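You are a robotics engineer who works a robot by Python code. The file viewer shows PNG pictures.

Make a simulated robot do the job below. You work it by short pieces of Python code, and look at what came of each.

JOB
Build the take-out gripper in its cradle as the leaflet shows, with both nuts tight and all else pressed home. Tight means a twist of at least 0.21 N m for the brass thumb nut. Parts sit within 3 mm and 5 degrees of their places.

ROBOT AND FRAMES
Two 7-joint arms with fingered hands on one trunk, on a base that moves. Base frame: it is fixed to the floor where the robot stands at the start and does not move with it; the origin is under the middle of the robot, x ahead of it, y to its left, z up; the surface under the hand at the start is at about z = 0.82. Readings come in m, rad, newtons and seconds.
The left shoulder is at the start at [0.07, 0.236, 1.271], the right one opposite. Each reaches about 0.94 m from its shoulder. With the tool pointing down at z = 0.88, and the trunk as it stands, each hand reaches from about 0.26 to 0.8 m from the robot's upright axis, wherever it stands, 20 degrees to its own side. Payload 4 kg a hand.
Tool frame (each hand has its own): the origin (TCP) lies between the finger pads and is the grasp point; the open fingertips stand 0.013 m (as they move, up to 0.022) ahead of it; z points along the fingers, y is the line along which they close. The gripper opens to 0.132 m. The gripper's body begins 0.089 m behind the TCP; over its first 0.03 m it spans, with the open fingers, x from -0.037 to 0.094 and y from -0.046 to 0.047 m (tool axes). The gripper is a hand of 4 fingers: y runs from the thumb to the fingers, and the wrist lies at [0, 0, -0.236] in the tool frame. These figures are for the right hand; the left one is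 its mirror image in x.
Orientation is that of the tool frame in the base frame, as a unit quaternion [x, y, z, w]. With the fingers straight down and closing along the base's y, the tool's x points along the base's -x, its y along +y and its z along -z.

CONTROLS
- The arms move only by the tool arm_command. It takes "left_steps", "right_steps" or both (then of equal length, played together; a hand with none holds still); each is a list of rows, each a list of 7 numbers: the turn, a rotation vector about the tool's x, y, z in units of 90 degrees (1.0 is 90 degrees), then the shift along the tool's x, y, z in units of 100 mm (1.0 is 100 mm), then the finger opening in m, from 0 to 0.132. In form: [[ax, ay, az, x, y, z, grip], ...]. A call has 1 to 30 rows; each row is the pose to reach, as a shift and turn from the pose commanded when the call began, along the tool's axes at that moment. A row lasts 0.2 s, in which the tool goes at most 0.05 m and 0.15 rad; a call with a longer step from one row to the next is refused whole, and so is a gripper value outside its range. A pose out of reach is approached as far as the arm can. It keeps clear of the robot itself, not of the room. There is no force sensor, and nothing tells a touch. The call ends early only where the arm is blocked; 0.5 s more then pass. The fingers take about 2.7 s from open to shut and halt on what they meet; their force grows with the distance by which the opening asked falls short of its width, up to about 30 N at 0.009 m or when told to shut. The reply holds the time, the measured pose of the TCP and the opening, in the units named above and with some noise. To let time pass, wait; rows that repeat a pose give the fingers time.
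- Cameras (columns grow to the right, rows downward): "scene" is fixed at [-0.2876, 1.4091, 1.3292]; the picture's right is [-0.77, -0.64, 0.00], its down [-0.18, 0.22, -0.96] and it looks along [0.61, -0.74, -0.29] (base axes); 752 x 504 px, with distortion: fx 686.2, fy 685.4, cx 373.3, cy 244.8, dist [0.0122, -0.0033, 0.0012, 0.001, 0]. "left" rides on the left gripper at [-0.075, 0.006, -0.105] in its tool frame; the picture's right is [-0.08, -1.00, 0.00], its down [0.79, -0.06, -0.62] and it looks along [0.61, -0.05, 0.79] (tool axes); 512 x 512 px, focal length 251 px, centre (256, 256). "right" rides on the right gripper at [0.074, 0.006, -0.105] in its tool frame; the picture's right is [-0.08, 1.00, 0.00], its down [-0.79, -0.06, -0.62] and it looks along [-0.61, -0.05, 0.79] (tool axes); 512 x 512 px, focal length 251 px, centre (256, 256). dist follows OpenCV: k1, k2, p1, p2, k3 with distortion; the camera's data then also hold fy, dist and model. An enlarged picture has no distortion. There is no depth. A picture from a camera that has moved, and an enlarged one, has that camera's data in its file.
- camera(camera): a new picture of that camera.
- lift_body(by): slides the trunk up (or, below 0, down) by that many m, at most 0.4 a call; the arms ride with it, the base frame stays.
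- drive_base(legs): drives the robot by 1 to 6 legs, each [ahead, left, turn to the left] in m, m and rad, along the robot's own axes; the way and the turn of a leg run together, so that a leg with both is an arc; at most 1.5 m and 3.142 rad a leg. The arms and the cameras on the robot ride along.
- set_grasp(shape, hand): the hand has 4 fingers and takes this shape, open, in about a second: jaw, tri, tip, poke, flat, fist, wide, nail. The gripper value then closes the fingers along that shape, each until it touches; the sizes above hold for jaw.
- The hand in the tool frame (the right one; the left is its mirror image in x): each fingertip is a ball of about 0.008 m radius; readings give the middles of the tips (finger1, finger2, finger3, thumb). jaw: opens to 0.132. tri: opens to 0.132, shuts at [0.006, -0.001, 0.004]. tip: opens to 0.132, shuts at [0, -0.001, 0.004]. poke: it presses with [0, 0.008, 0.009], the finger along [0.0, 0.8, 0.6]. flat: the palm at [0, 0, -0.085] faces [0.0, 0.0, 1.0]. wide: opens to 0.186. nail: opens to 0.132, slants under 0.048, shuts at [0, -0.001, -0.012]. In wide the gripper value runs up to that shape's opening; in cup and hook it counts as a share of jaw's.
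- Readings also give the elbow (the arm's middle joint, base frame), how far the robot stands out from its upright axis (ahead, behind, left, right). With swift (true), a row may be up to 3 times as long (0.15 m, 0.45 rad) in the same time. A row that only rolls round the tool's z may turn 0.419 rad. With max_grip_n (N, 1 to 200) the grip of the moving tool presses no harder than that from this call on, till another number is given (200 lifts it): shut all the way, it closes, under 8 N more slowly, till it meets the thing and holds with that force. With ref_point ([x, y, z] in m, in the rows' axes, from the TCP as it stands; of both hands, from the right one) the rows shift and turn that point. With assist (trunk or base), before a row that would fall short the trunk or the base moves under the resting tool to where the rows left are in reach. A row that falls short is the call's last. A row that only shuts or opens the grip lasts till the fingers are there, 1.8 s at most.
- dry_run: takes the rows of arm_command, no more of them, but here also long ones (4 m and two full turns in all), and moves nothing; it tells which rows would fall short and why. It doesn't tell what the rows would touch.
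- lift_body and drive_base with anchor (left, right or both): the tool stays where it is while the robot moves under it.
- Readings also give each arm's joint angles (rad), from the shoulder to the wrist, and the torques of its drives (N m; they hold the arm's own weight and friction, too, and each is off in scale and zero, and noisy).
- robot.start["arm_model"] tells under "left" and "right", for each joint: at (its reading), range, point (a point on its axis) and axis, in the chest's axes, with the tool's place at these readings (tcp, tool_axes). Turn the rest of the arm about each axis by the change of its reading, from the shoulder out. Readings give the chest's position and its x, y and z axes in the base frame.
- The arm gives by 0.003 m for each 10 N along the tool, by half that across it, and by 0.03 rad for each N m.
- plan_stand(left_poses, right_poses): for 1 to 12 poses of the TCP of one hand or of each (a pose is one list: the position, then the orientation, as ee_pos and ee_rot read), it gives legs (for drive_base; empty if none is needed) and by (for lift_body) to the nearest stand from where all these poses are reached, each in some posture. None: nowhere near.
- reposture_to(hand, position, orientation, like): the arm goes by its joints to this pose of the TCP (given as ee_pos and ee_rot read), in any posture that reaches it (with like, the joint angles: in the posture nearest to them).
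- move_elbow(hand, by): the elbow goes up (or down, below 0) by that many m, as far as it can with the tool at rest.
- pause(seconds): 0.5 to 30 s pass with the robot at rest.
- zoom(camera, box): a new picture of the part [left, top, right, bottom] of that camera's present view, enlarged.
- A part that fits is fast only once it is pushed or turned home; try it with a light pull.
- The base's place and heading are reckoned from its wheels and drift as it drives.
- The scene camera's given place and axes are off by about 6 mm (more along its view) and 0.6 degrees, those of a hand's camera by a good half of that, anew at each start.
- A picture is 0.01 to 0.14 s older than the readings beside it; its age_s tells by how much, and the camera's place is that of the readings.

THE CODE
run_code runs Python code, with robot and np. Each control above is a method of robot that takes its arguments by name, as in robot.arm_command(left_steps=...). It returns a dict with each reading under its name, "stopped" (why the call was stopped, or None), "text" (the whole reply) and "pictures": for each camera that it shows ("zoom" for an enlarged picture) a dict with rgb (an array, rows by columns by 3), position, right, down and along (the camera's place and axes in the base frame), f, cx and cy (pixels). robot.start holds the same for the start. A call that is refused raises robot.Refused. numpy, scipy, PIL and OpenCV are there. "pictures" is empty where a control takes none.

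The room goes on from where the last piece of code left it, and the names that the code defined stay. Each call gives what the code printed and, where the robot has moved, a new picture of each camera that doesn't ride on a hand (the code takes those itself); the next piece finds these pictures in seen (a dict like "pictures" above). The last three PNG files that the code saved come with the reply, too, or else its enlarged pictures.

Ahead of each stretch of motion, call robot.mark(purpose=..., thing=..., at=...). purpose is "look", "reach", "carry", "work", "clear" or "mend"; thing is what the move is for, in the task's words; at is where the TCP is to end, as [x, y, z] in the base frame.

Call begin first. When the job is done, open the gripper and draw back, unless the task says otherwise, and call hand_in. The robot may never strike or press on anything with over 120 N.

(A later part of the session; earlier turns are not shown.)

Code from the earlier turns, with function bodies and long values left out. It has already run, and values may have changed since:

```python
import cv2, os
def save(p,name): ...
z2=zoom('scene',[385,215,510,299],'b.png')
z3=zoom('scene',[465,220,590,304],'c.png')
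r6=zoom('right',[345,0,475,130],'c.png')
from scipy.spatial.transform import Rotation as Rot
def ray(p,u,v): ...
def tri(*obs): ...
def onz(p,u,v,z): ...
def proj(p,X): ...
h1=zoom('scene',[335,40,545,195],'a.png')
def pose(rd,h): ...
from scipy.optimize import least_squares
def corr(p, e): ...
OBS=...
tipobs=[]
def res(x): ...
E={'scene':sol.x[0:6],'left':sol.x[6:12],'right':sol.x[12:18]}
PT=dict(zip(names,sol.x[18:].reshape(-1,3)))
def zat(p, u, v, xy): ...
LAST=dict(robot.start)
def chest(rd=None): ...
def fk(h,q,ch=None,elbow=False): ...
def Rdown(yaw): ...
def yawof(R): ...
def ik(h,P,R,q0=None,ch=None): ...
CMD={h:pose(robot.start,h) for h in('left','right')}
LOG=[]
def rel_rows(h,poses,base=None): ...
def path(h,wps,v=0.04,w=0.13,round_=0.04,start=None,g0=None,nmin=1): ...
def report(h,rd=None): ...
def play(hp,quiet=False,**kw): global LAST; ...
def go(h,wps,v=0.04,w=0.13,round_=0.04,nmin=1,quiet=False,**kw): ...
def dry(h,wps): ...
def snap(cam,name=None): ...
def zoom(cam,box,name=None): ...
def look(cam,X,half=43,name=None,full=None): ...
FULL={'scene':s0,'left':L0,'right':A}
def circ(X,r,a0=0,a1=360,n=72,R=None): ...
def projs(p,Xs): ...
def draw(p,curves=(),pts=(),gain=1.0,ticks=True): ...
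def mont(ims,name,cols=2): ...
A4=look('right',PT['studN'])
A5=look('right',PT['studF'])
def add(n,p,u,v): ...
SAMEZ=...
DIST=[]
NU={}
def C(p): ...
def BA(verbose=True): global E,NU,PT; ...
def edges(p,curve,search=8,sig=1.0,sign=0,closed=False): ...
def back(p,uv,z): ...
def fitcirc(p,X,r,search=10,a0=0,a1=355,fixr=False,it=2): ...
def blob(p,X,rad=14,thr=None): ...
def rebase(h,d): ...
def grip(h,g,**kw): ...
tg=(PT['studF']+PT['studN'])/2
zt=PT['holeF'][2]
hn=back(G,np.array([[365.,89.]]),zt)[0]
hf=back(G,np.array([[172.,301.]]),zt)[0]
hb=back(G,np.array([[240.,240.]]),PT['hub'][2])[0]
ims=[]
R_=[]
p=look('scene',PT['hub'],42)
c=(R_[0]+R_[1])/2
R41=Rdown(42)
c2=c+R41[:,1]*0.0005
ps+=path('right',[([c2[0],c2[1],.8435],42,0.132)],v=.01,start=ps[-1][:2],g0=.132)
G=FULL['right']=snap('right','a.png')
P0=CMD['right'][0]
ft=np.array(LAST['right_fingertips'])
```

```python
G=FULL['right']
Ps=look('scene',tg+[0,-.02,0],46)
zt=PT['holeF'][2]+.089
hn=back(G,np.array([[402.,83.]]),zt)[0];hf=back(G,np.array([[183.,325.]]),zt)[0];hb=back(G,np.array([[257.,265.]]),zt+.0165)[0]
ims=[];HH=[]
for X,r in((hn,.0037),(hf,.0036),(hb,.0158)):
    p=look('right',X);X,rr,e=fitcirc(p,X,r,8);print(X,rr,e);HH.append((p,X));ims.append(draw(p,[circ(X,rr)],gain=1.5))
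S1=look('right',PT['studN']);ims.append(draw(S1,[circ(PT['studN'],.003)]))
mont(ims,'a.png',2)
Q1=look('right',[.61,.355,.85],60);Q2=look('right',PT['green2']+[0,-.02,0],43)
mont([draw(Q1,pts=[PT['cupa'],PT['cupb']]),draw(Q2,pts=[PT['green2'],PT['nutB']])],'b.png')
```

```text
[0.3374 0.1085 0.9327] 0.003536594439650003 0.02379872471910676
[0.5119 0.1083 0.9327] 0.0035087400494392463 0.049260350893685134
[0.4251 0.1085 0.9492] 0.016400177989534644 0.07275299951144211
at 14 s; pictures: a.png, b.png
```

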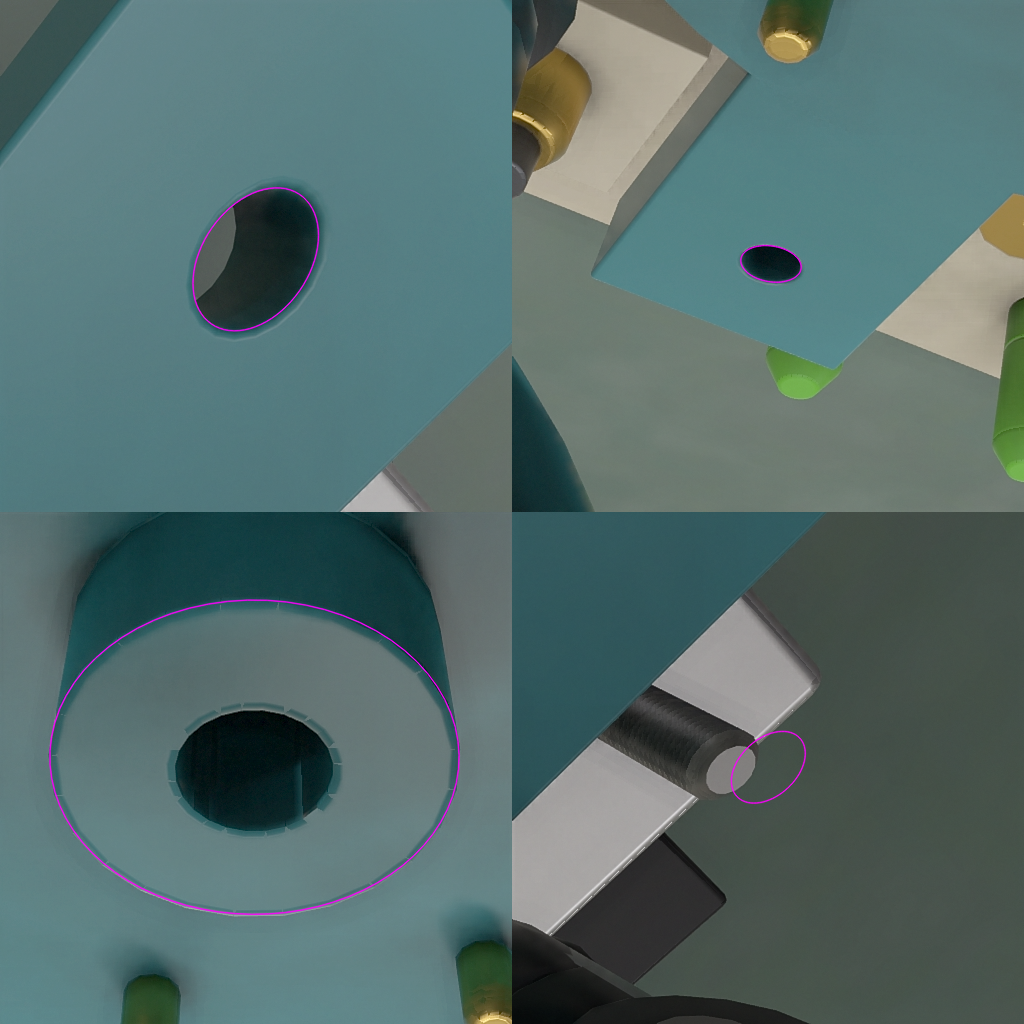

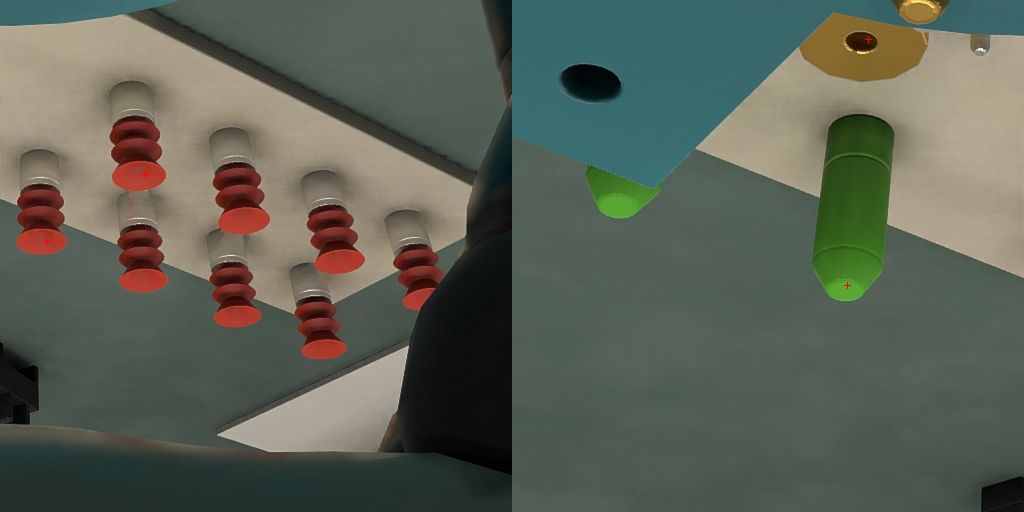

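```python
rds=[LAST]
for i in range(4):
    rd=robot.pause(seconds=.5);rds.append(rd)
    pp=robot.camera(camera='right')['pictures']['right'];print(pp['position'],pp['along'],pp['right'])
print(G['position'],G['along'],G['right'])
for rd in rds: print(rd['t'],rd['right_ee_pos'],rd['right_ee_rot'],fk('right',rd['right_joint angles'],chest(rd))[0],rd['chest position'],rd['left_ee_pos'],rd['right_joint angles'],rd['right_joint torques'])
print(CMD['right'][0])
LAST=rd;FULL['right']=snap('right');S2=zoom('right',[378,104,464,190],'a.png');print(S1['cx'],S1['cy'],S2['cx'],S2['cy'])
```

```text
[0.3643 0.0629 1.0382] [ 0.5008  0.361  -0.7867] [-0.5889  0.8082 -0.004 ]
[0.3642 0.0628 1.0382] [ 0.5008  0.361  -0.7867] [-0.5891  0.8081 -0.0041]
[0.3642 0.0628 1.0382] [ 0.5009  0.361  -0.7867] [-0.589   0.8081 -0.0041]
[0.3642 0.0628 1.0382] [ 0.5009  0.3609 -0.7867] [-0.589   0.8081 -0.0041]
[0.3641 0.0631 1.0382] [ 0.5006  0.3595 -0.7875] [-0.5886  0.8084 -0.0049]
14.2 [0.4242, 0.107, 0.9332] [-0.346, 0.938, -0.002, -0.001] [0.4202 0.1053 0.9347] [0.0029, 0.0032, 1.2752] [0.4115, 0.4448, 1.1258] [1.82, -0.127, -1.927, 1.649, -1.166, 0.213, 1.068] [18.62, 1.35, 9.32, -0.81, 0.32, -0.07, 0.2]
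14.7 [0.4245, 0.1071, 0.9333] [-0.346, 0.938, -0.001, 0.0] [0.4201 0.1051 0.9347] [0.0028, 0.0029, 1.2752] [0.4114, 0.4448, 1.1258] [1.82, -0.127, -1.927, 1.649, -1.166, 0.213, 1.066] [19.37, 0.21, 8.74, -2.03, 0.29, -0.03, 0.13]
15.2 [0.4244, 0.107, 0.9333] [-0.346, 0.938, -0.001, 0.0] [0.4201 0.105  0.9347] [0.0028, 0.0028, 1.2752] [0.4115, 0.4447, 1.1259] [1.82, -0.127, -1.927, 1.649, -1.166, 0.213, 1.066] [18.62, 0.48, 9.26, -0.9, 0.28, -0.04, 0.34]
15.7 [0.4244, 0.107, 0.9333] [-0.346, 0.938, -0.001, 0.0] [0.4201 0.105  0.9347] [0.0028, 0.0028, 1.2752] [0.4115, 0.4447, 1.1259] [1.82, -0.127, -1.927, 1.649, -1.166, 0.213, 1.066] [18.52, 1.07, 8.77, -2.05, 0.2, -0.1, 0.15]
16.2 [0.4244, 0.107, 0.9333] [-0.346, 0.938, -0.001, 0.0] [0.4201 0.1051 0.9347] [0.0028, 0.0029, 1.2752] [0.4115, 0.4447, 1.1259] [1.82, -0.127, -1.927, 1.649, -1.166, 0.213, 1.066] [18.43, 0.56, 8.42, -1.26, 0.23, -0.11, 0.14]
[0.4246 0.1055 0.932 ]
-766.2 899.6 -726.3 904.9
at 16 s; pictures: scene, a.png
```

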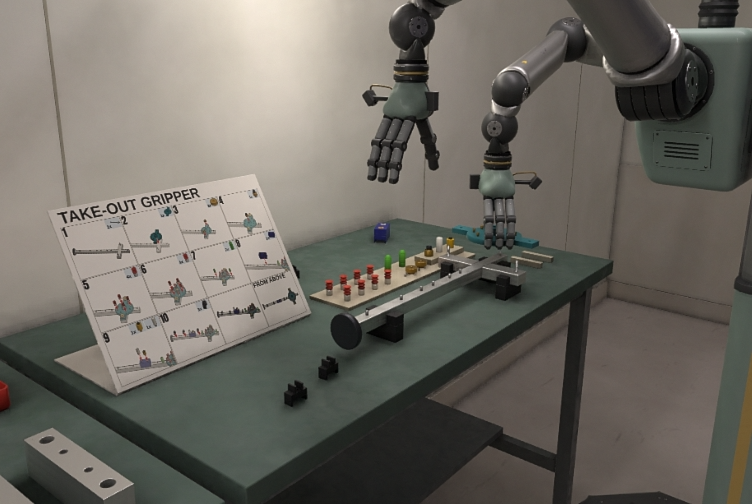

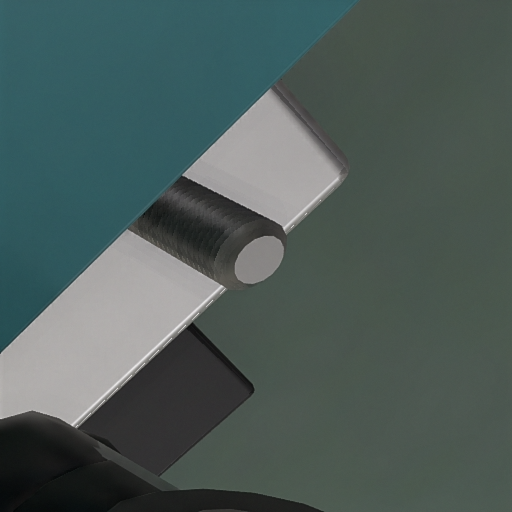

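```python
def crop(p,uv,half=24,k=5,gain=1.0,marks=()):
    u,v=int(round(uv[0])),int(round(uv[1]))
    M=np.array([[k,0,-(u-half)*k+(k-1)/2],[0,k,-(v-half)*k+(k-1)/2]],float)
    im=cv2.warpAffine(np.clip(255*(p['rgb']/255.)**(1/gain),0,255).astype(np.uint8),M,(2*half*k,2*half*k),flags=cv2.INTER_CUBIC)
    for m in list(marks) or [uv]:
        cv2.drawMarker(im,(int(round((m[0]-u+half)*k-.5)),int(round((m[1]-v+half)*k-.5))),(255,0,255),cv2.MARKER_CROSS,9,1)
    cv2.putText(im,f'{uv[0]:.1f},{uv[1]:.1f}',(2,12),0,.4,(0,255,0),1)
    return im
G=FULL['right']
Pa=look('scene',PT['studF']+[-.02,-.02,.01],42);Pb=look('scene',PT['studN']+[.02,-.02,.01],42)
ims=[]
new={}
for n,(p0,X),r in zip(('holeN2','holeF2','hub2'),HH,(.00355,.0035,.0164)):
    p=look('right',X);X,rr,e=fitcirc(p,X,r,6);add(n,p,*proj(C(p),X));new[n]=X
X,rr,e=fitcirc(S2,back(S2,np.array([[259.,260.]]),.902)[0],.002,5);print(X,rr,e);add('studN',S2,*proj(C(S2),X));ims.append(crop(S2,proj(C(S2),X),40,3))
for p,X in((Pa,PT['studF']),(Pb,PT['studN']),(Pa,new['holeF2']),(Pb,new['holeN2']),(z2,PT['studF']),(z3,PT['studN']),(z3,PT['holeF']),(z3,PT['holeN'])):
    ims.append(crop(p,proj(C(p),X)))
ims.append(crop(A5,proj(C(A5),PT['studF'])));ims.append(crop(A4,proj(C(A4),PT['studN'])));ims.append(crop(r6,proj(C(r6),PT['studF'])))
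mont(ims,'a.png',4)
```

```text
[0.3409 0.154  0.902 ] 0.0020141879706555626 0.019595757961658574
at 16 s; pictures: a.png
```

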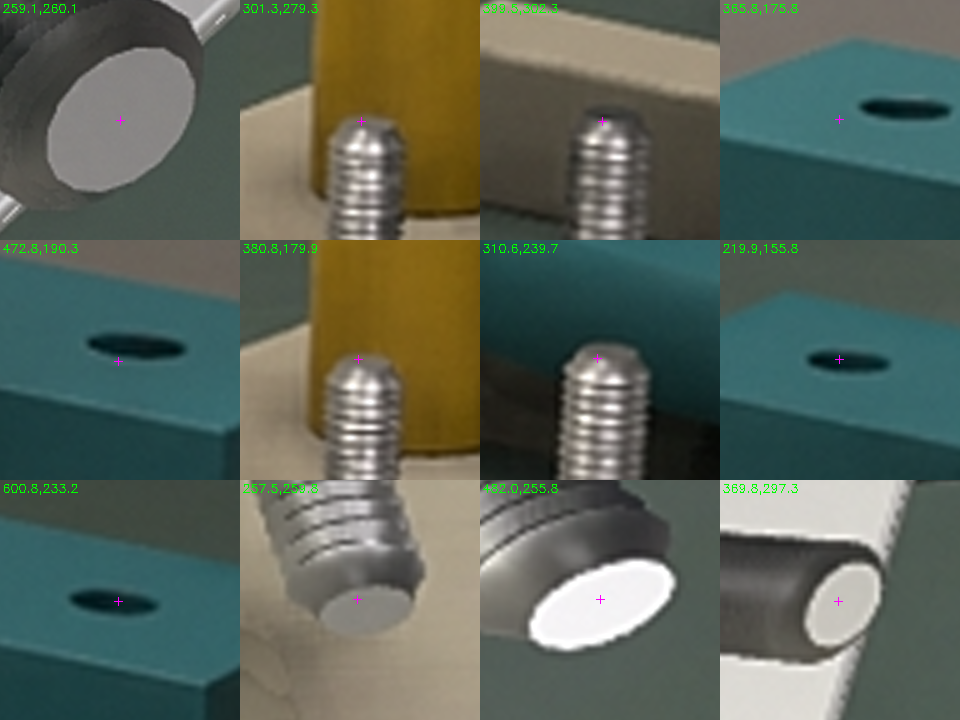

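```python
def setobs(n,p,u,v): OBS[n]=[o for o in OBS.get(n,[]) if o[0] is not p]+[(p,u,v)]
setobs('studF',Pa,302.4,279.5);setobs('studN',Pb,400.8,300.6);setobs('holeF2',Pa,379.0,173.6);setobs('holeN2',Pb,476.2,187.2)
setobs('studF',z2,381.8,179.7);setobs('studN',z3,312,237.8);setobs('holeF',z3,221.6,156.2);setobs('holeN',z3,599.8,233.4)
setobs('studF',A5,259.2,261.8);setobs('studN',A4,482.4,256.8);setobs('studF',r6,370.6,297.8)
Q1['t']=Q2['t']=14.2
add('cupa',Q1,139,175);add('cupb',Q1,41,241);add('nutB',Q2,861-512,41);add('green2',Q2,845-512,289);add('green1',Q2,617-512,206)
import inspect
SIGP=.0007
EQD=[(('holeF','holeN'),('studF','studN')),(('holeF2','holeN2'),('studF','studN'))]
def BA(verbose=True):
    global E,PT,NU
    names=[n for n in OBS if len(OBS[n])>1]
    keys=sorted({(p['cam'],p['t']) for n in names for p,_,_ in OBS[n] if p['cam']!='scene'})
    cams=['scene','left','right'];o1=18;o2=o1+6*len(keys);ix={n:i for i,n in enumerate(names)}
    ob=[(n,p,u,v) for n in names for p,u,v in OBS[n]]
    def orth(p):
        U,_,Vt=np.linalg.svd(np.array([p['right'],p['down'],p['along']]).T);return U@Vt
    Cm=np.array([orth(p) for n,p,u,v in ob]);O=np.array([p['position'] for n,p,u,v in ob])
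    ci=np.array([cams.index(p['cam']) for n,p,u,v in ob]);ki=np.array([keys.index((p['cam'],p['t'])) if p['cam']!='scene' else len(keys) for n,p,u,v in ob])
    pi=np.array([ix[n] for n,p,u,v in ob]);f=np.array([p['f'] for n,p,u,v in ob]);uv=np.array([(u-p['cx'],v-p['cy']) for n,p,u,v in ob])
    def rep(x):
        Ee=x[:18].reshape(3,6);N=np.r_[x[o1:o2].reshape(-1,6),np.zeros((1,6))];X=x[o2:].reshape(-1,3)
        d=np.einsum('nji,nj->ni',Cm,X[pi]-O)-Ee[ci,3:];d=Rot.from_rotvec(-Ee[ci,:3]).apply(d)-N[ki,3:];d=Rot.from_rotvec(-N[ki,:3]).apply(d)
        return d[:,:2]/d[:,2:]*f[:,None]-uv,Ee,N[:-1],X
    def res(x):
        e,Ee,N,X=rep(x);r=[e.ravel()/1.3];q=corr(h1,Ee[0])
        r.append(((projs(q,np.array([t[0] for t in tipobs]))-np.array([t[2] for t in tipobs]))/6).ravel())
        r+=[Ee[0]/[.008,.008,.008,.005,.005,.01],(Ee[1:]/[.004,.004,.004,.0025,.0025,.004]).ravel(),(N/[.0012,.0012,.0012,SIGP,SIGP,SIGP]).ravel()];t=[]
        for g in SAMEZ:
            g=[n for n in g if n in ix]
            for n in g[1:]: t.append((X[ix[n],2]-X[ix[g[0]],2])/.0002)
        dd=lambda a,b:np.linalg.norm(X[ix[a]]-X[ix[b]])
        for a,b,d in DIST: t.append((dd(a,b)-d)/.0001)
        for a,b in EQD: t.append((dd(*a)-dd(*b))/.0001)
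        return np.concatenate(r+[t])
    x0=np.r_[np.concatenate([E[c] for c in cams]),np.concatenate([NU.get(k,np.zeros(6)) for k in keys]),np.concatenate([PT[n] if n in PT else tri(*[(C(p),u,v) for p,u,v in OBS[n]])[0] for n in names])]
    s=least_squares(res,x0,loss='soft_l1',f_scale=2,x_scale=1e-3,max_nfev=40)
    e,Ee,N,X=rep(s.x);E=dict(zip(cams,Ee));NU=dict(zip(keys,N));PT.update(zip(names,X))
    for (n,p,u,v),ei in zip(ob,e):
        if np.linalg.norm(ei)>3.5: print('  big',n,p['cam'],p['t'],np.round(ei,1))
    if verbose:
        print('cost',round(s.cost,1),len(s.fun));print(Ee)
        for k in keys[-5:]: print(k,NU[k])
BA()
for n in('studF','studN','holeF2','holeN2','holeF','holeN'): print(n,PT[n])
print(np.linalg.norm(PT['studF']-PT['studN']))
print(PT['studF']-PT['holeF2'],PT['studN']-PT['holeN2'])
```

```text
big green2 right 0.0 [4.7 2. ]
cost 33.2 292
[[ 0.0086  0.0135 -0.0026  0.0004 -0.0025 -0.0008]
 [ 0.0005  0.0024 -0.0001  0.0042  0.0012 -0.0042]
 [-0.001  -0.0004  0.0015  0.0007 -0.0001 -0.003 ]]
('right', 0.0) [-0.      0.0002 -0.0003 -0.0002  0.0001 -0.0002]
('right', 2.6) [-0.0002 -0.0007  0.0003  0.0002 -0.0003  0.0004]
('right', 3.9) [-0.0003 -0.0001 -0.0005 -0.0009  0.0009 -0.    ]
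('right', 14.2) [ 0.0002  0.0004  0.0003  0.0002 -0.0003 -0.    ]
('right', 16.2) [ 0.0002  0.0002  0.0004  0.0007 -0.0002 -0.0003]
studF [0.5109 0.1526 0.9027]
studN [0.3407 0.1534 0.9027]
holeF2 [0.5077 0.1069 0.9352]
holeN2 [0.3375 0.1075 0.9346]
holeF [ 0.511  -0.0973  0.8446]
holeN [ 0.3408 -0.0973  0.8446]
0.1701977568562025
[ 0.0032  0.0457 -0.0325] [ 0.0032  0.0459 -0.0319]
at 16 s; pictures: none, as the robot has not moved
```

```python
DIST=[('studF','studN',.170)]
BA(False)
d=(PT['studF']-PT['holeF2']+PT['studN']-PT['holeN2'])/2;print(d)
P0=CMD['right'][0].copy();Pm0=pose(LAST,'right')[0];F0=fk('right',LAST['right_joint angles'],chest())[0]
go('right',[(P0+[d[0],d[1],-.003],None,None),(P0+[d[0],d[1],d[2]+.012+.004],None,None)],v=.015,round_=.012)
print(pose(LAST,'right')[0]-Pm0,fk('right',LAST['right_joint angles'],chest())[0]-F0)
G3=FULL['right']=snap('right','a.png')
Pa2=look('scene',PT['studF']+[-.02,-.02,.01],42);Pb2=look('scene',PT['studN']+[.02,-.02,.01],42)
ims=[]
for p,X in((Pa2,PT['studF']),(Pb2,PT['studN'])):
    ims.append(crop(p,proj(C(p),X+[0,0,.008]),60,4,marks=[proj(C(p),X),proj(C(p),X+[0,0,.016])]))
mont(ims,'b.png')
```

```text
big green2 right 0.0 [4.7 1.9]
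[ 0.0032  0.0458 -0.0322]
t=17.9 right P=[0.4285 0.1526 0.9159] yaw=40.5 dP=[0.8 1.3 0.1] dR=[-0.11 -0.04 -0.  ] w=0.1112 stop=None
[ 0.0041  0.0456 -0.0174] [ 0.0038  0.0465 -0.0171]
at 18 s; pictures: scene, a.png, b.png
```

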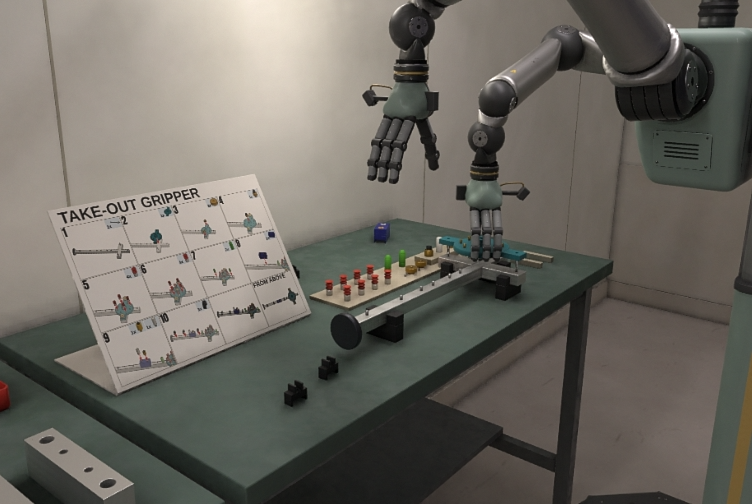

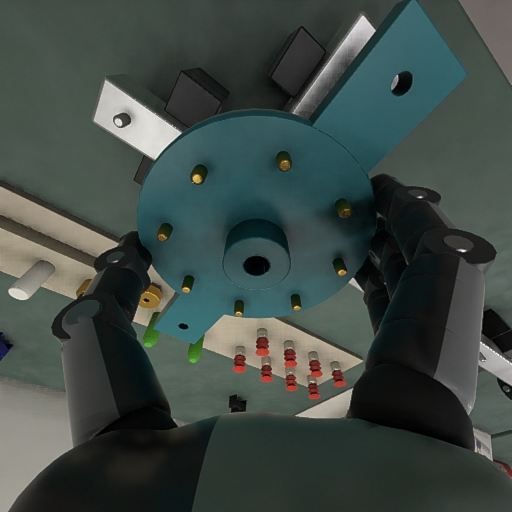

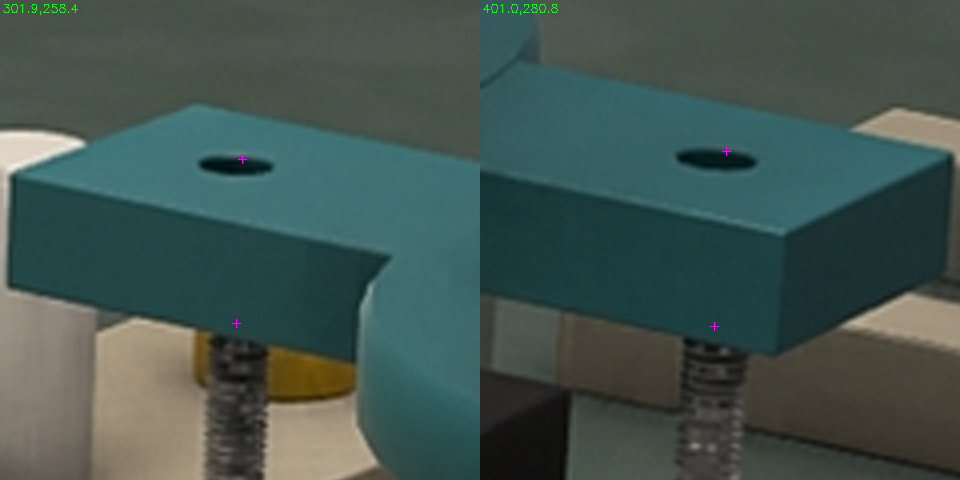

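```python
W1=zoom('right',[320,0,440,120]);W2=look('right',[.4255,.068,.886])
zb=PT['studN'][2]-.026
def line(a,b,n=20): return np.linspace(a,b,n)
sN,sF=PT['studN'].copy(),PT['studF'].copy();ax=(sF-sN)/.17;ay=np.cross([0,0,1],ax);ctr=(sN+sF)/2
def BP(x,y,z=0): return ctr+ax*x+ay*y+[0,0,z-.026]
cur=[line(BP(-.1,-.015),BP(0,-.015)),line(BP(-.1,.015),BP(0,.015)),line(BP(-.1,-.015),BP(-.1,.015)),line(BP(-.015,-.1),BP(-.015,0)),line(BP(.015,-.1),BP(.015,0)),circ(BP(0,-.085,.009),.002)]
mont([draw(W1,cur+[circ(sN+[0,0,.0155],.0035)]),draw(W2,cur),draw(S2,cur)],'a.png',3)
```

```text
at 18 s; pictures: a.png
```

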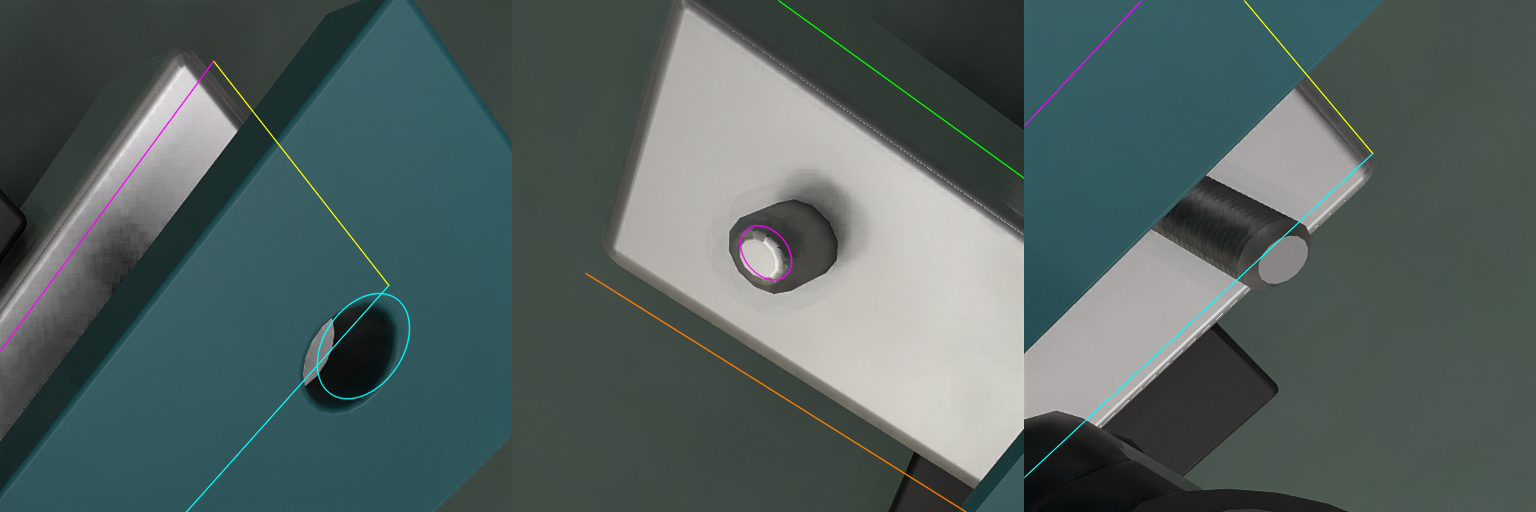

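```python
P0=CMD['right'][0].copy()
go('right',[(P0+[-.0011,0,-.001],None,None),(P0+[-.0011,0,-.008],None,None)],v=.002,round_=.001)
print(LAST['right_fingertips'],LAST['right_joint torques'])
G4=FULL['right']=snap('right')
W3=zoom('right',[320,0,440,120]);Pc=look('scene',ctr+[0,0,0],46,'b.png')
mont([W1,W3,G4],'a.png',3)
```

```text
t=19.5 right P=[0.4275 0.1526 0.9069] yaw=40.5 dP=[ 0.9  1.3 -0.9] dR=[-0.11 -0.04 -0.  ] w=0.1112 stop=None
[[0.0234, 0.0612, 0.0055], [-0.0006, 0.0652, 0.005], [-0.0239, 0.0612, 0.006], [0.0003, -0.0649, 0.0042]] [19.5, 0.47, 9.0, -1.26, 0.19, -0.04, 0.31]
at 19 s; pictures: scene, b.png, a.png
```

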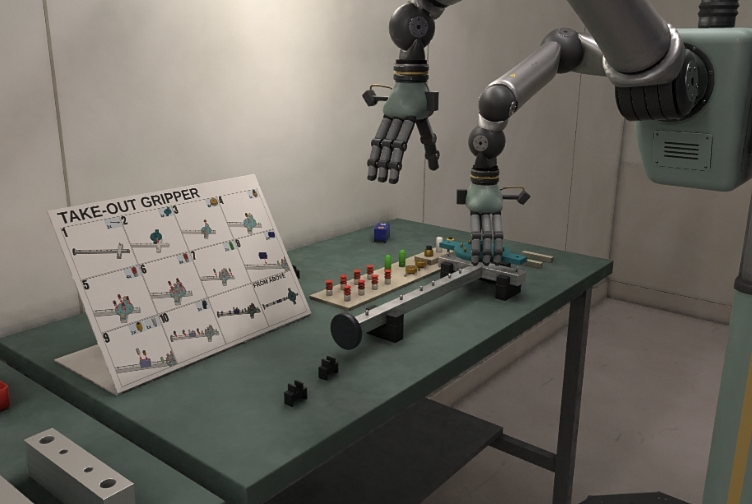

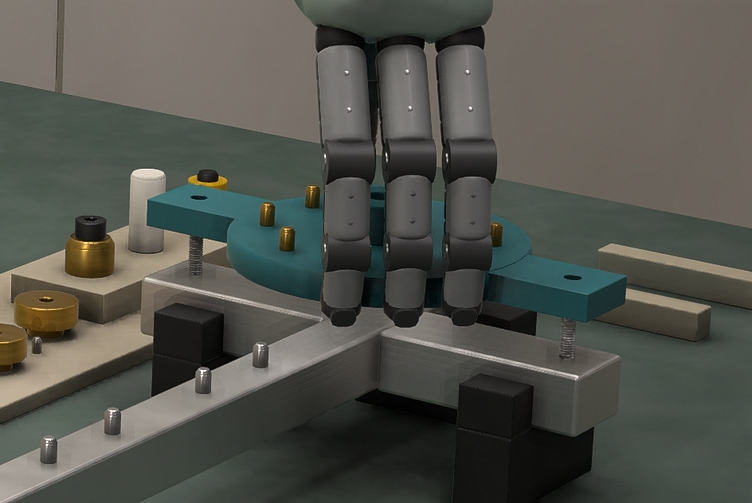

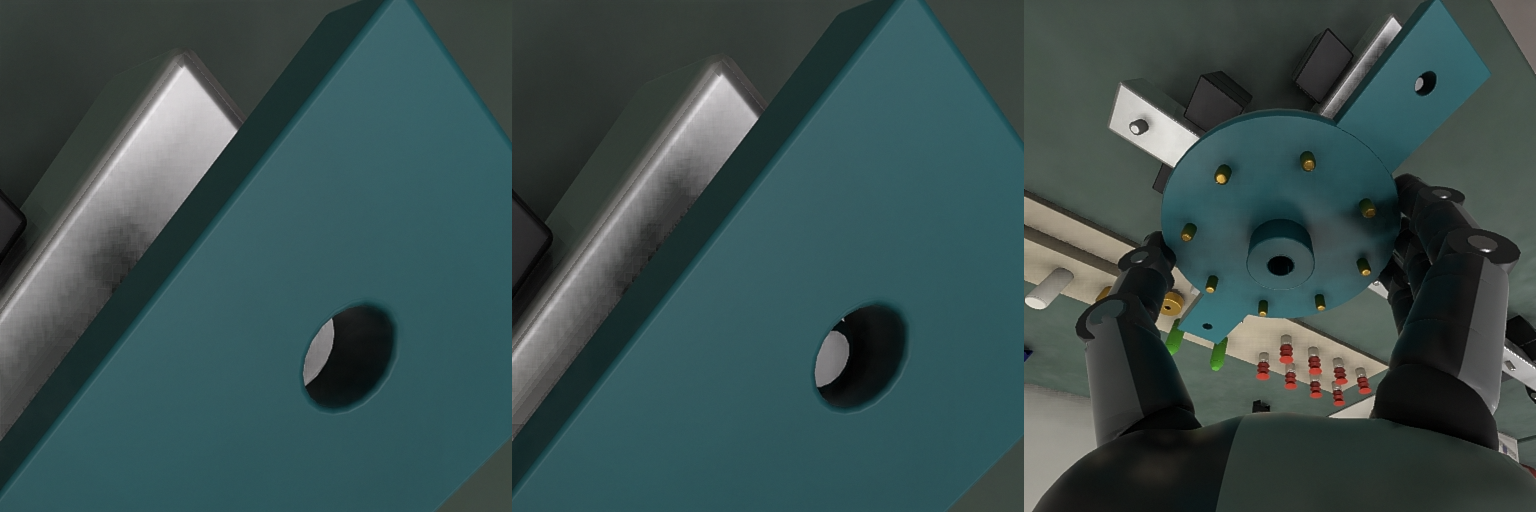

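```python
P0=CMD['right'][0].copy()
go('right',[(P0+[0,0,-.0235],None,None)],v=.004)
print(LAST['right_fingertips'],LAST['right_joint torques'])
G5=FULL['right']=snap('right')
W4=zoom('right',[320,0,440,120]);Pc=look('scene',ctr+[0,0,-.01],46,'b.png')
mont([W4,G5],'a.png',2)
```

```text
t=21.1 right P=[0.4267 0.1521 0.886 ] yaw=40.6 dP=[0.1 0.8 1.7] dR=[0.  0.  0.1] w=0.1109 stop=None
[[0.0234, 0.0612, 0.0055], [0.0002, 0.0649, 0.0053], [-0.023, 0.0601, 0.0064], [0.0003, -0.0649, 0.0042]] [16.64, -0.32, 7.44, -0.29, 0.09, 0.07, 0.21]
at 21 s; pictures: scene, b.png, a.png
```

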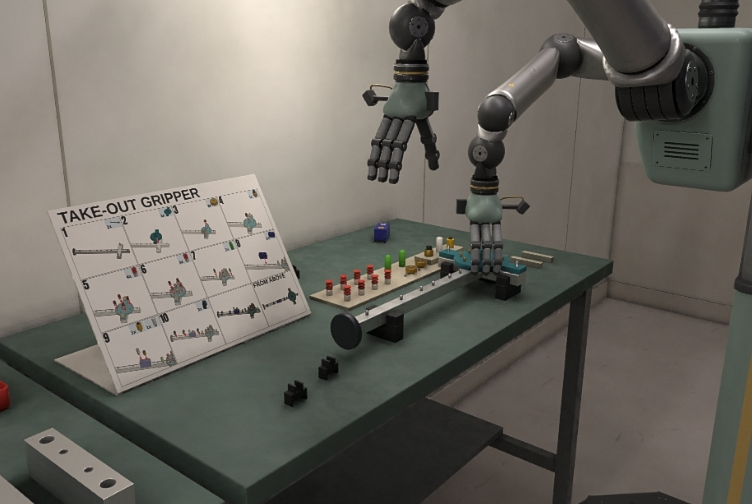

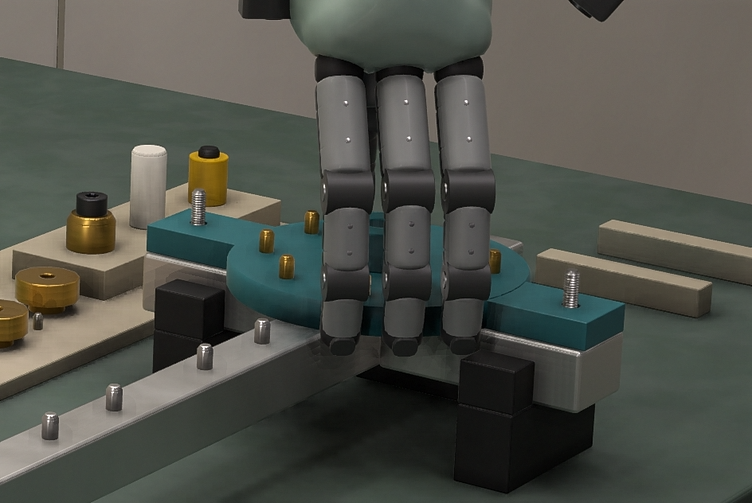

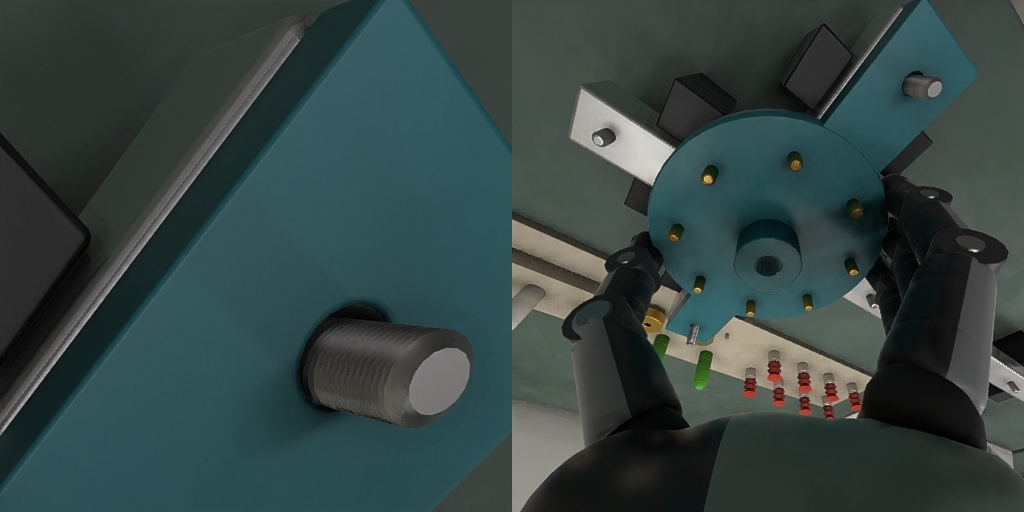

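```python
def topfit(p,X,r=.002,search=8,uv=None):
    if uv is not None: X=back(p,np.array([uv],float),X[2])[0]
    Y,rr,e=fitcirc(p,X,r,search);return Y,rr,e
G=FULL['right']
T1=look('right',PT['studN']);T2=look('right',PT['studF']);T3=look('right',BP(0,-.085,.009));T4=look('right',BP(0,.09,.009));T5=look('right',BP(0,0,.02),110)
cur=[circ(PT['studN'],.002),circ(PT['studF'],.002),circ(BP(0,-.085,.009),.002),circ(BP(0,.085,.009),.002)]
mont([draw(t,cur) for t in(T1,T2,T3,T4)],'a.png',2)
for P in([.598,.135,.844],[.588,.187,.844],[.61,.085,.856]):
    for y in(40,0,-40): print(P,y,ik('right',np.array(P),Rdown(y)))
qL=[1.7,.3,-2.0,1.6,-1.1,.1,-1.5]
for P in([.598,.135,.844],[.588,.187,.844],[.61,.085,.856],[.34,.153,.91],[.51,.153,.91],[.635,.43,.85],[.38,.77,.84]):
    print('L',P,ik('left',np.array(P),Rdown(0),qL))
r=dry('right',[([.426,.153,.95],40),([.598,.135,.92],20),([.598,.135,.844],20),([.598,.135,.93],20),([.51,.153,.93],20)])
```

```text
[0.598, 0.135, 0.844] 40 (array([ 1.5172, -0.3814, -2.1384,  0.6556, -1.1034,  0.3779,  0.4597]), np.float64(8.8), np.float64(3.8))
[0.598, 0.135, 0.844] 0 (array([ 1.5171, -0.3814, -2.1382,  0.6555, -1.1035,  0.3778,  1.1576]), np.float64(8.8), np.float64(3.8))
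[0.598, 0.135, 0.844] -40 (array([ 1.5171, -0.3814, -2.138 ,  0.6555, -1.1037,  0.3775,  1.8556]), np.float64(8.8), np.float64(3.8))
[0.588, 0.187, 0.844] 40 (array([ 1.3979, -0.3814, -1.7678,  0.6026, -1.2215,  0.0054,  0.305 ]), np.float64(19.0), np.float64(8.1))
[0.588, 0.187, 0.844] 0 (array([ 1.3978, -0.3814, -1.7674,  0.6025, -1.2217,  0.005 ,  1.0029]), np.float64(19.0), np.float64(8.1))
[0.588, 0.187, 0.844] -40 (array([ 1.3977, -0.3814, -1.7671,  0.6025, -1.2218,  0.0048,  1.7009]), np.float64(19.0), np.float64(8.1))
[0.61, 0.085, 0.856] 40 (array([ 1.6425, -0.3772, -2.4538,  0.7619, -0.8899,  0.6633,  0.6522]), np.float64(0.0), np.float64(0.0))
[0.61, 0.085, 0.856] 0 (array([ 1.5737, -0.3744, -2.3131,  0.6467, -1.0661,  0.5728,  1.1716]), np.float64(0.0), np.float64(0.0))
[0.61, 0.085, 0.856] -40 (array([ 1.5353, -0.3814, -2.2355,  0.5711, -1.1494,  0.5147,  1.7745]), np.float64(0.0), np.float64(0.0))
L [0.598, 0.135, 0.844] (array([ 1.6839,  0.2634, -2.211 ,  1.3123, -1.0008,  0.2533, -2.0542]), np.float64(0.0), np.float64(0.0))
L [0.588, 0.187, 0.844] (array([ 1.7057,  0.3927, -2.2286,  1.4031, -0.99  ,  0.2182, -2.1081]), np.float64(0.0), np.float64(0.0))
L [0.61, 0.085, 0.856] (array([ 1.6843,  0.1308, -2.204 ,  1.2   , -1.0221,  0.3183, -2.019 ]), np.float64(0.0), np.float64(0.0))
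L [0.34, 0.153, 0.91] (array([ 1.8218,  0.6011, -2.0726,  2.3851, -1.1751, -0.1087, -1.4318]), np.float64(0.0), np.float64(0.0))
L [0.51, 0.153, 0.91] (array([ 1.8193,  0.4973, -2.0935,  1.7951, -1.1339,  0.1258, -1.8736]), np.float64(0.0), np.float64(0.0))
L [0.635, 0.43, 0.85] (array([ 1.7376,  0.567 , -2.5456,  1.0201, -0.8258,  0.5464, -2.5433]), np.float64(0.0), np.float64(0.0))
L [0.38, 0.77, 0.84] (array([ 1.0639,  0.9728, -2.5456,  0.0549, -0.3851,  1.3402, -2.982 ]), np.float64(26.9), np.float64(8.3))
right hand would fall short: row 2, 3, 4 (row 2: joint 2 at its end (1 is at the shoulder); short by 0.025 m and 0.052 rad; another posture of the arm reaches the last pose; with assist the robot looks for a place from which the rows are in reach)
right fingertips at the last pose, as now bent (base frame): [[0.467, 0.203, 0.924], [0.488, 0.214, 0.924], [0.511, 0.218, 0.924], [0.532, 0.092, 0.926]]
at 21 s; pictures: scene, a.png
```

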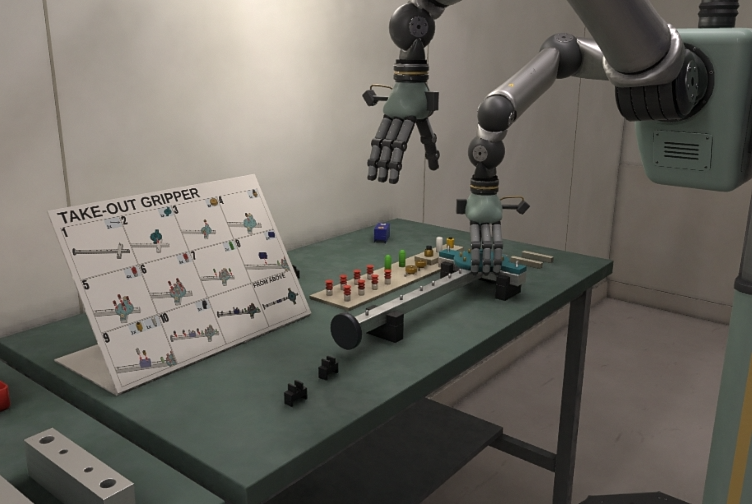

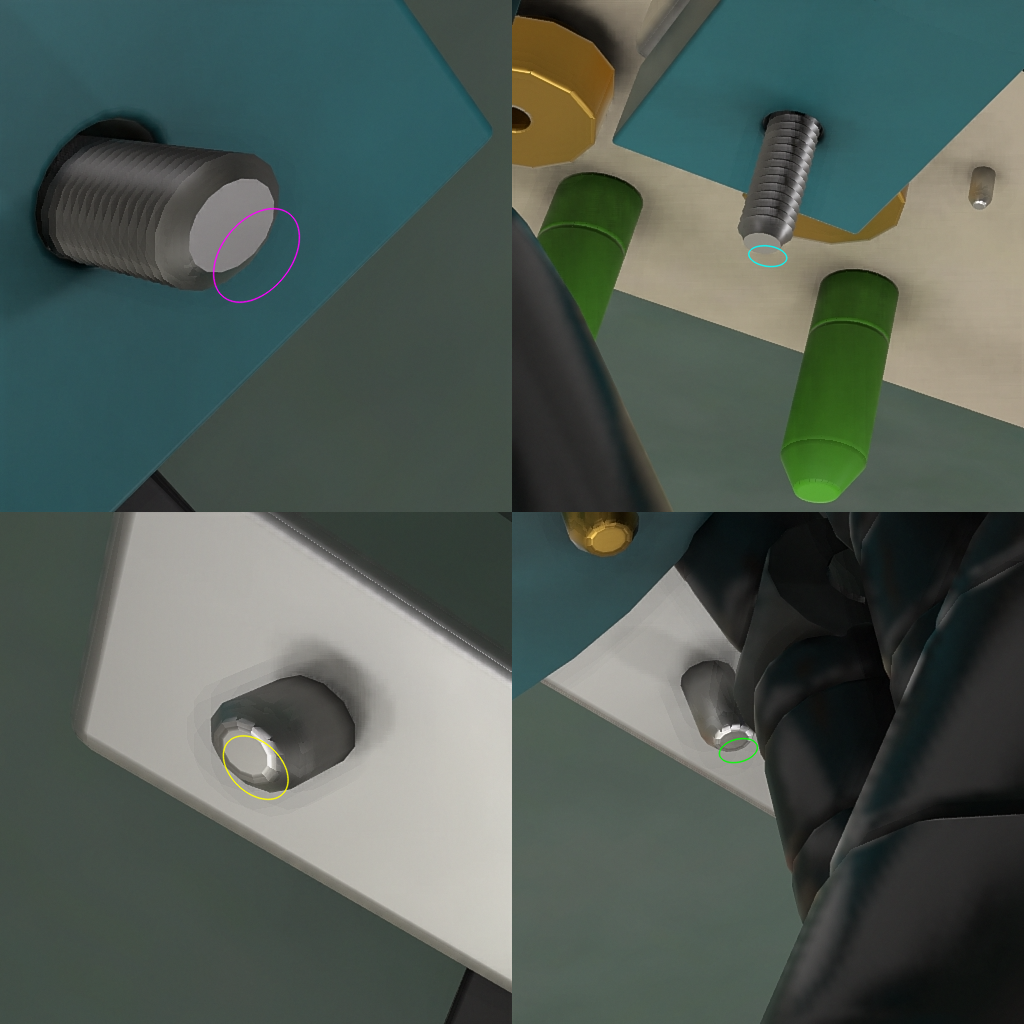

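```python
Y,rr,e=topfit(T1,PT['studN'],.002,6,(231,226));add('studN',T1,*proj(C(T1),Y))
add('studF',T2,763-512,244);add('pin7',T3,248,756-512);add('pin6',T4,736-512,741-512);add('pin7',W2,760-512,260);add('pin7',z3,213,187.5);add('pin7',z2,691,217)
add('green2',T2,818-512,491)
SAMEZ[0].append('pin7')
BA()
for n in('studF','studN','pin7','pin6','pin5','pin1','nutA','nutB','fit','cupa'): print(n,PT[n])
def Rtool(yaw,pitch=0): return Rdown(yaw)@Rot.from_euler('y',pitch,degrees=True).as_matrix()
for P,y,pt in(([.33,-.13,.97],72,-15),([.33,-.14,.98],72,-10),([.32,-.14,.96],70,-10)):
    R=Rtool(y,pt);q=ik('right',np.array(P),R);cp=np.array(P)+R@[.074,.006,-.105];d=R.T@(np.array([.425,.153,.9])-cp)
    print(R[:,2],q,cp,256+251*(d@[-.08,1,0])/(d@[-.61,-.05,.79]),256+251*(d@[-.79,-.06,-.62])/(d@[-.61,-.05,.79]))
r=dry('right',[([.426,.153,.94],40),([.33,-.13,.97],Rtool(72,-15))])
```

```text
big green2 right 0.0 [5.6 2.1]
cost 38.6 322
[[ 0.0083  0.0136 -0.0033  0.0005 -0.0028 -0.0008]
 [ 0.0006  0.0029 -0.0005  0.0046  0.0012 -0.0044]
 [-0.0006 -0.0028  0.0007  0.0012 -0.0002 -0.003 ]]
('right', 3.9) [-0.0003 -0.0002 -0.0005 -0.001   0.0009 -0.    ]
('right', 14.2) [ 0.0002  0.0004  0.0003  0.0002 -0.0004  0.    ]
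('right', 16.2) [ 0.0003  0.     -0.      0.     -0.0007 -0.0002]
('right', 17.9) [ 0.0001  0.0001  0.0001  0.0003 -0.0003 -0.    ]
('right', 21.1) [ 0.0005 -0.0005  0.0003  0.0004  0.001   0.    ]
studF [0.5107 0.1522 0.9024]
studN [0.3407 0.1524 0.9025]
pin7 [0.4257 0.0675 0.8852]
pin6 [0.4259 0.238  0.8853]
pin5 [0.4258 0.2776 0.8852]
pin1 [0.4264 0.5408 0.8852]
nutA [0.5985 0.1323 0.8426]
nutB [0.5885 0.1842 0.8426]
fit [0.6103 0.0823 0.865 ]
cupa [0.5854 0.277  0.8575]
[ 0.08    0.2462 -0.9659] (array([ 1.4007,  0.8838, -1.3828,  2.4933, -1.4461, -0.0561,  0.3282]), np.float64(9.2), np.float64(2.9)) [ 0.2938 -0.222   1.0523] 267.47164481056467 328.34470409139135
[ 0.0537  0.1651 -0.9848] (array([ 1.5747,  0.8323, -1.5153,  2.4933, -1.4461,  0.0207,  0.4057]), np.float64(7.3), np.float64(2.4)) [ 0.2961 -0.2248  1.0706] 270.2636896370109 342.04724209148867
[ 0.0594  0.1632 -0.9848] (array([ 1.5087,  0.8237, -1.5317,  2.4933, -1.4461, -0.0515,  0.4369]), np.float64(9.8), np.float64(3.1)) [ 0.2832 -0.2236  1.0506] 271.84979829249795 355.1872451379891
right hand would fall short: row 2 (row 2: joint 4 at its end (1 is at the shoulder); short by 0.031 m and 0.07 rad; the last pose is in reach with the trunk moved by 0.05 m; with assist the robot looks for a place from which the rows are in reach)
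right fingertips at the last pose, as now bent (base frame): [[0.265, -0.13, 0.958], [0.269, -0.108, 0.964], [0.28, -0.088, 0.97], [0.392, -0.149, 0.966]]
at 21 s; pictures: scene
```

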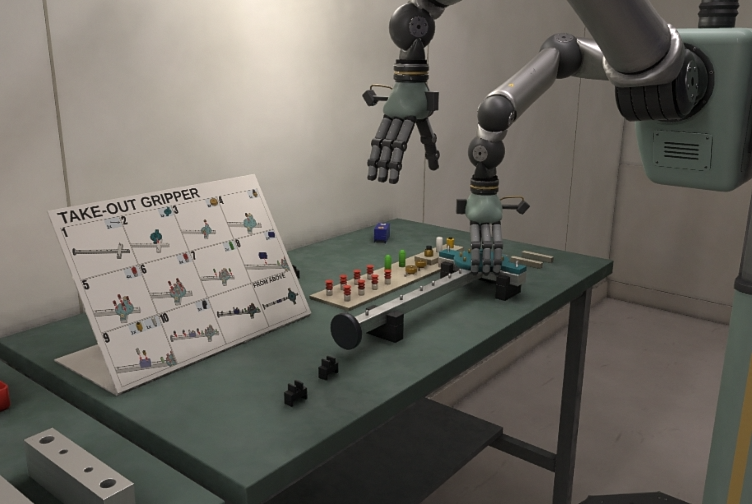

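```python
PR=np.array([.36,-.125,.955]);RR=Rtool(76,-7)
print(ik('right',PR,RR))
r=dry('right',[([.426,.153,.94],40),(PR,RR)])
if 'every row' in r['text']:
    robot.mark(purpose='clear',thing='teal plate',at=list(PR))
    P0=CMD['right'][0].copy()
    play({'right':[(P0+[0,0,.002],CMD['right'][1],.132)]*3},quiet=True)
    go('right',[(P0+[0,0,.075],None,.132),(PR,RR,.132)],v=.04)
    FULL['right']=snap('right','a.png');print(LAST['right_joint angles'])
```

```text
(array([ 1.9986,  0.6365, -2.1086,  2.4034, -1.024 , -0.0063,  0.3572]), np.float64(0.0), np.float64(0.0))
every row is in reach
right fingertips at the last pose, as now bent (base frame): [[0.295, -0.131, 0.946], [0.297, -0.108, 0.949], [0.307, -0.087, 0.952], [0.423, -0.14, 0.951]]
t=24.9 right P=[ 0.361  -0.1229  0.9541] yaw=76.3 dP=[ 1.   2.1 -0.9] dR=[0.12 0.09 0.25] w=0.1318 stop=None
[1.974, 0.641, -2.077, 2.41, -1.047, -0.014, 0.363]
at 25 s; pictures: scene, a.png
```

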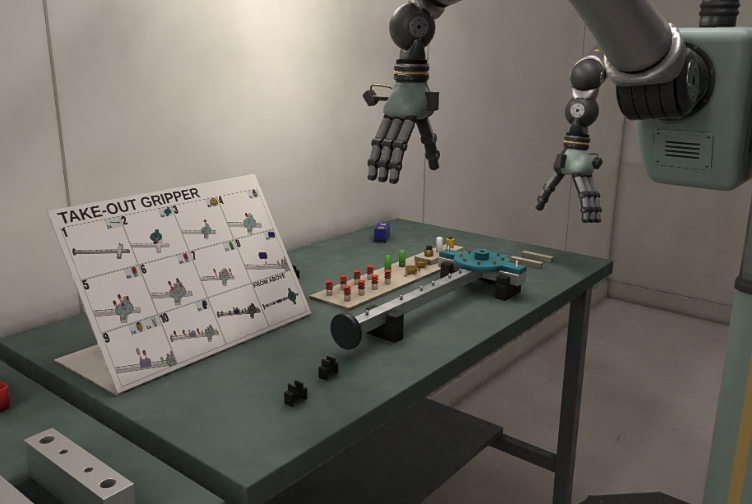

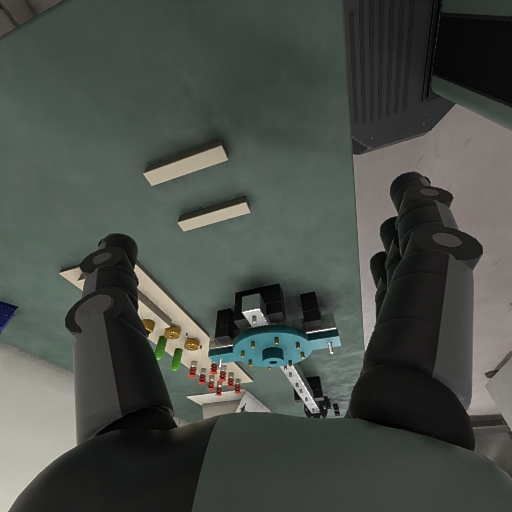

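```python
Pg=np.array([.585,.15,1.0]);Rg=Rdown(270)
q,e1,e2=ik('left',Pg,Rg,[1.85,.5,-2.15,1.5,-1.1,.3,2.6]);print(q,e1,e2)
robot.mark(purpose='reach',thing='brass thumb nut',at=[.5985,.132,.845])
rd=robot.reposture_to(hand='left',position=list(map(float,Pg)),orientation=list(map(float,Rot.from_matrix(Rg).as_quat())),like=list(map(float,q)))
LAST=rd;LOG.append(rd);CMD['left']=(Pg.copy(),Rg.copy());report('left');print(rd['left_joint angles'],rd['chest position'])
rd=robot.set_grasp(shape='tip',hand='left');LAST=rd;LOG.append(rd);report('left');print(rd['left_fingertips'])
FULL['left']=LA=snap('left','a.png');FULL['right']=snap('right');report('right')
look('scene',Pg+[0,0,.03],80,'b.png');
```

```text
[ 1.956   0.3913 -2.0944  1.5166 -1.2197  0.3746  2.6685] 0.0 0.0
t=31.9 left P=[0.5849 0.15   1.0006] yaw=-90.2 dP=[-0.1  0.   0.6] dR=[ 0.    0.16 -0.16] w=0.1316 stop=None
[1.918, 0.417, -2.007, 1.524, -1.297, 0.33, 2.651] [0.0043, -0.0003, 1.2745]
t=32.8 left P=[0.585  0.1501 1.0006] yaw=-90.2 dP=[0.  0.1 0.6] dR=[ 0.    0.16 -0.16] w=0.1316 stop=None
[[-0.0231, 0.0987, -0.0104], [-0.0005, 0.0731, 0.005], [0.0237, 0.1004, -0.0113], [0.0001, -0.0762, 0.0044]]
t=32.8 right P=[ 0.3607 -0.1228  0.9553] yaw=76.2 dP=[0.7 2.2 0.3] dR=[0.2  0.17 0.19] w=0.1318 stop=None
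at 33 s; pictures: scene, a.png, b.png
```

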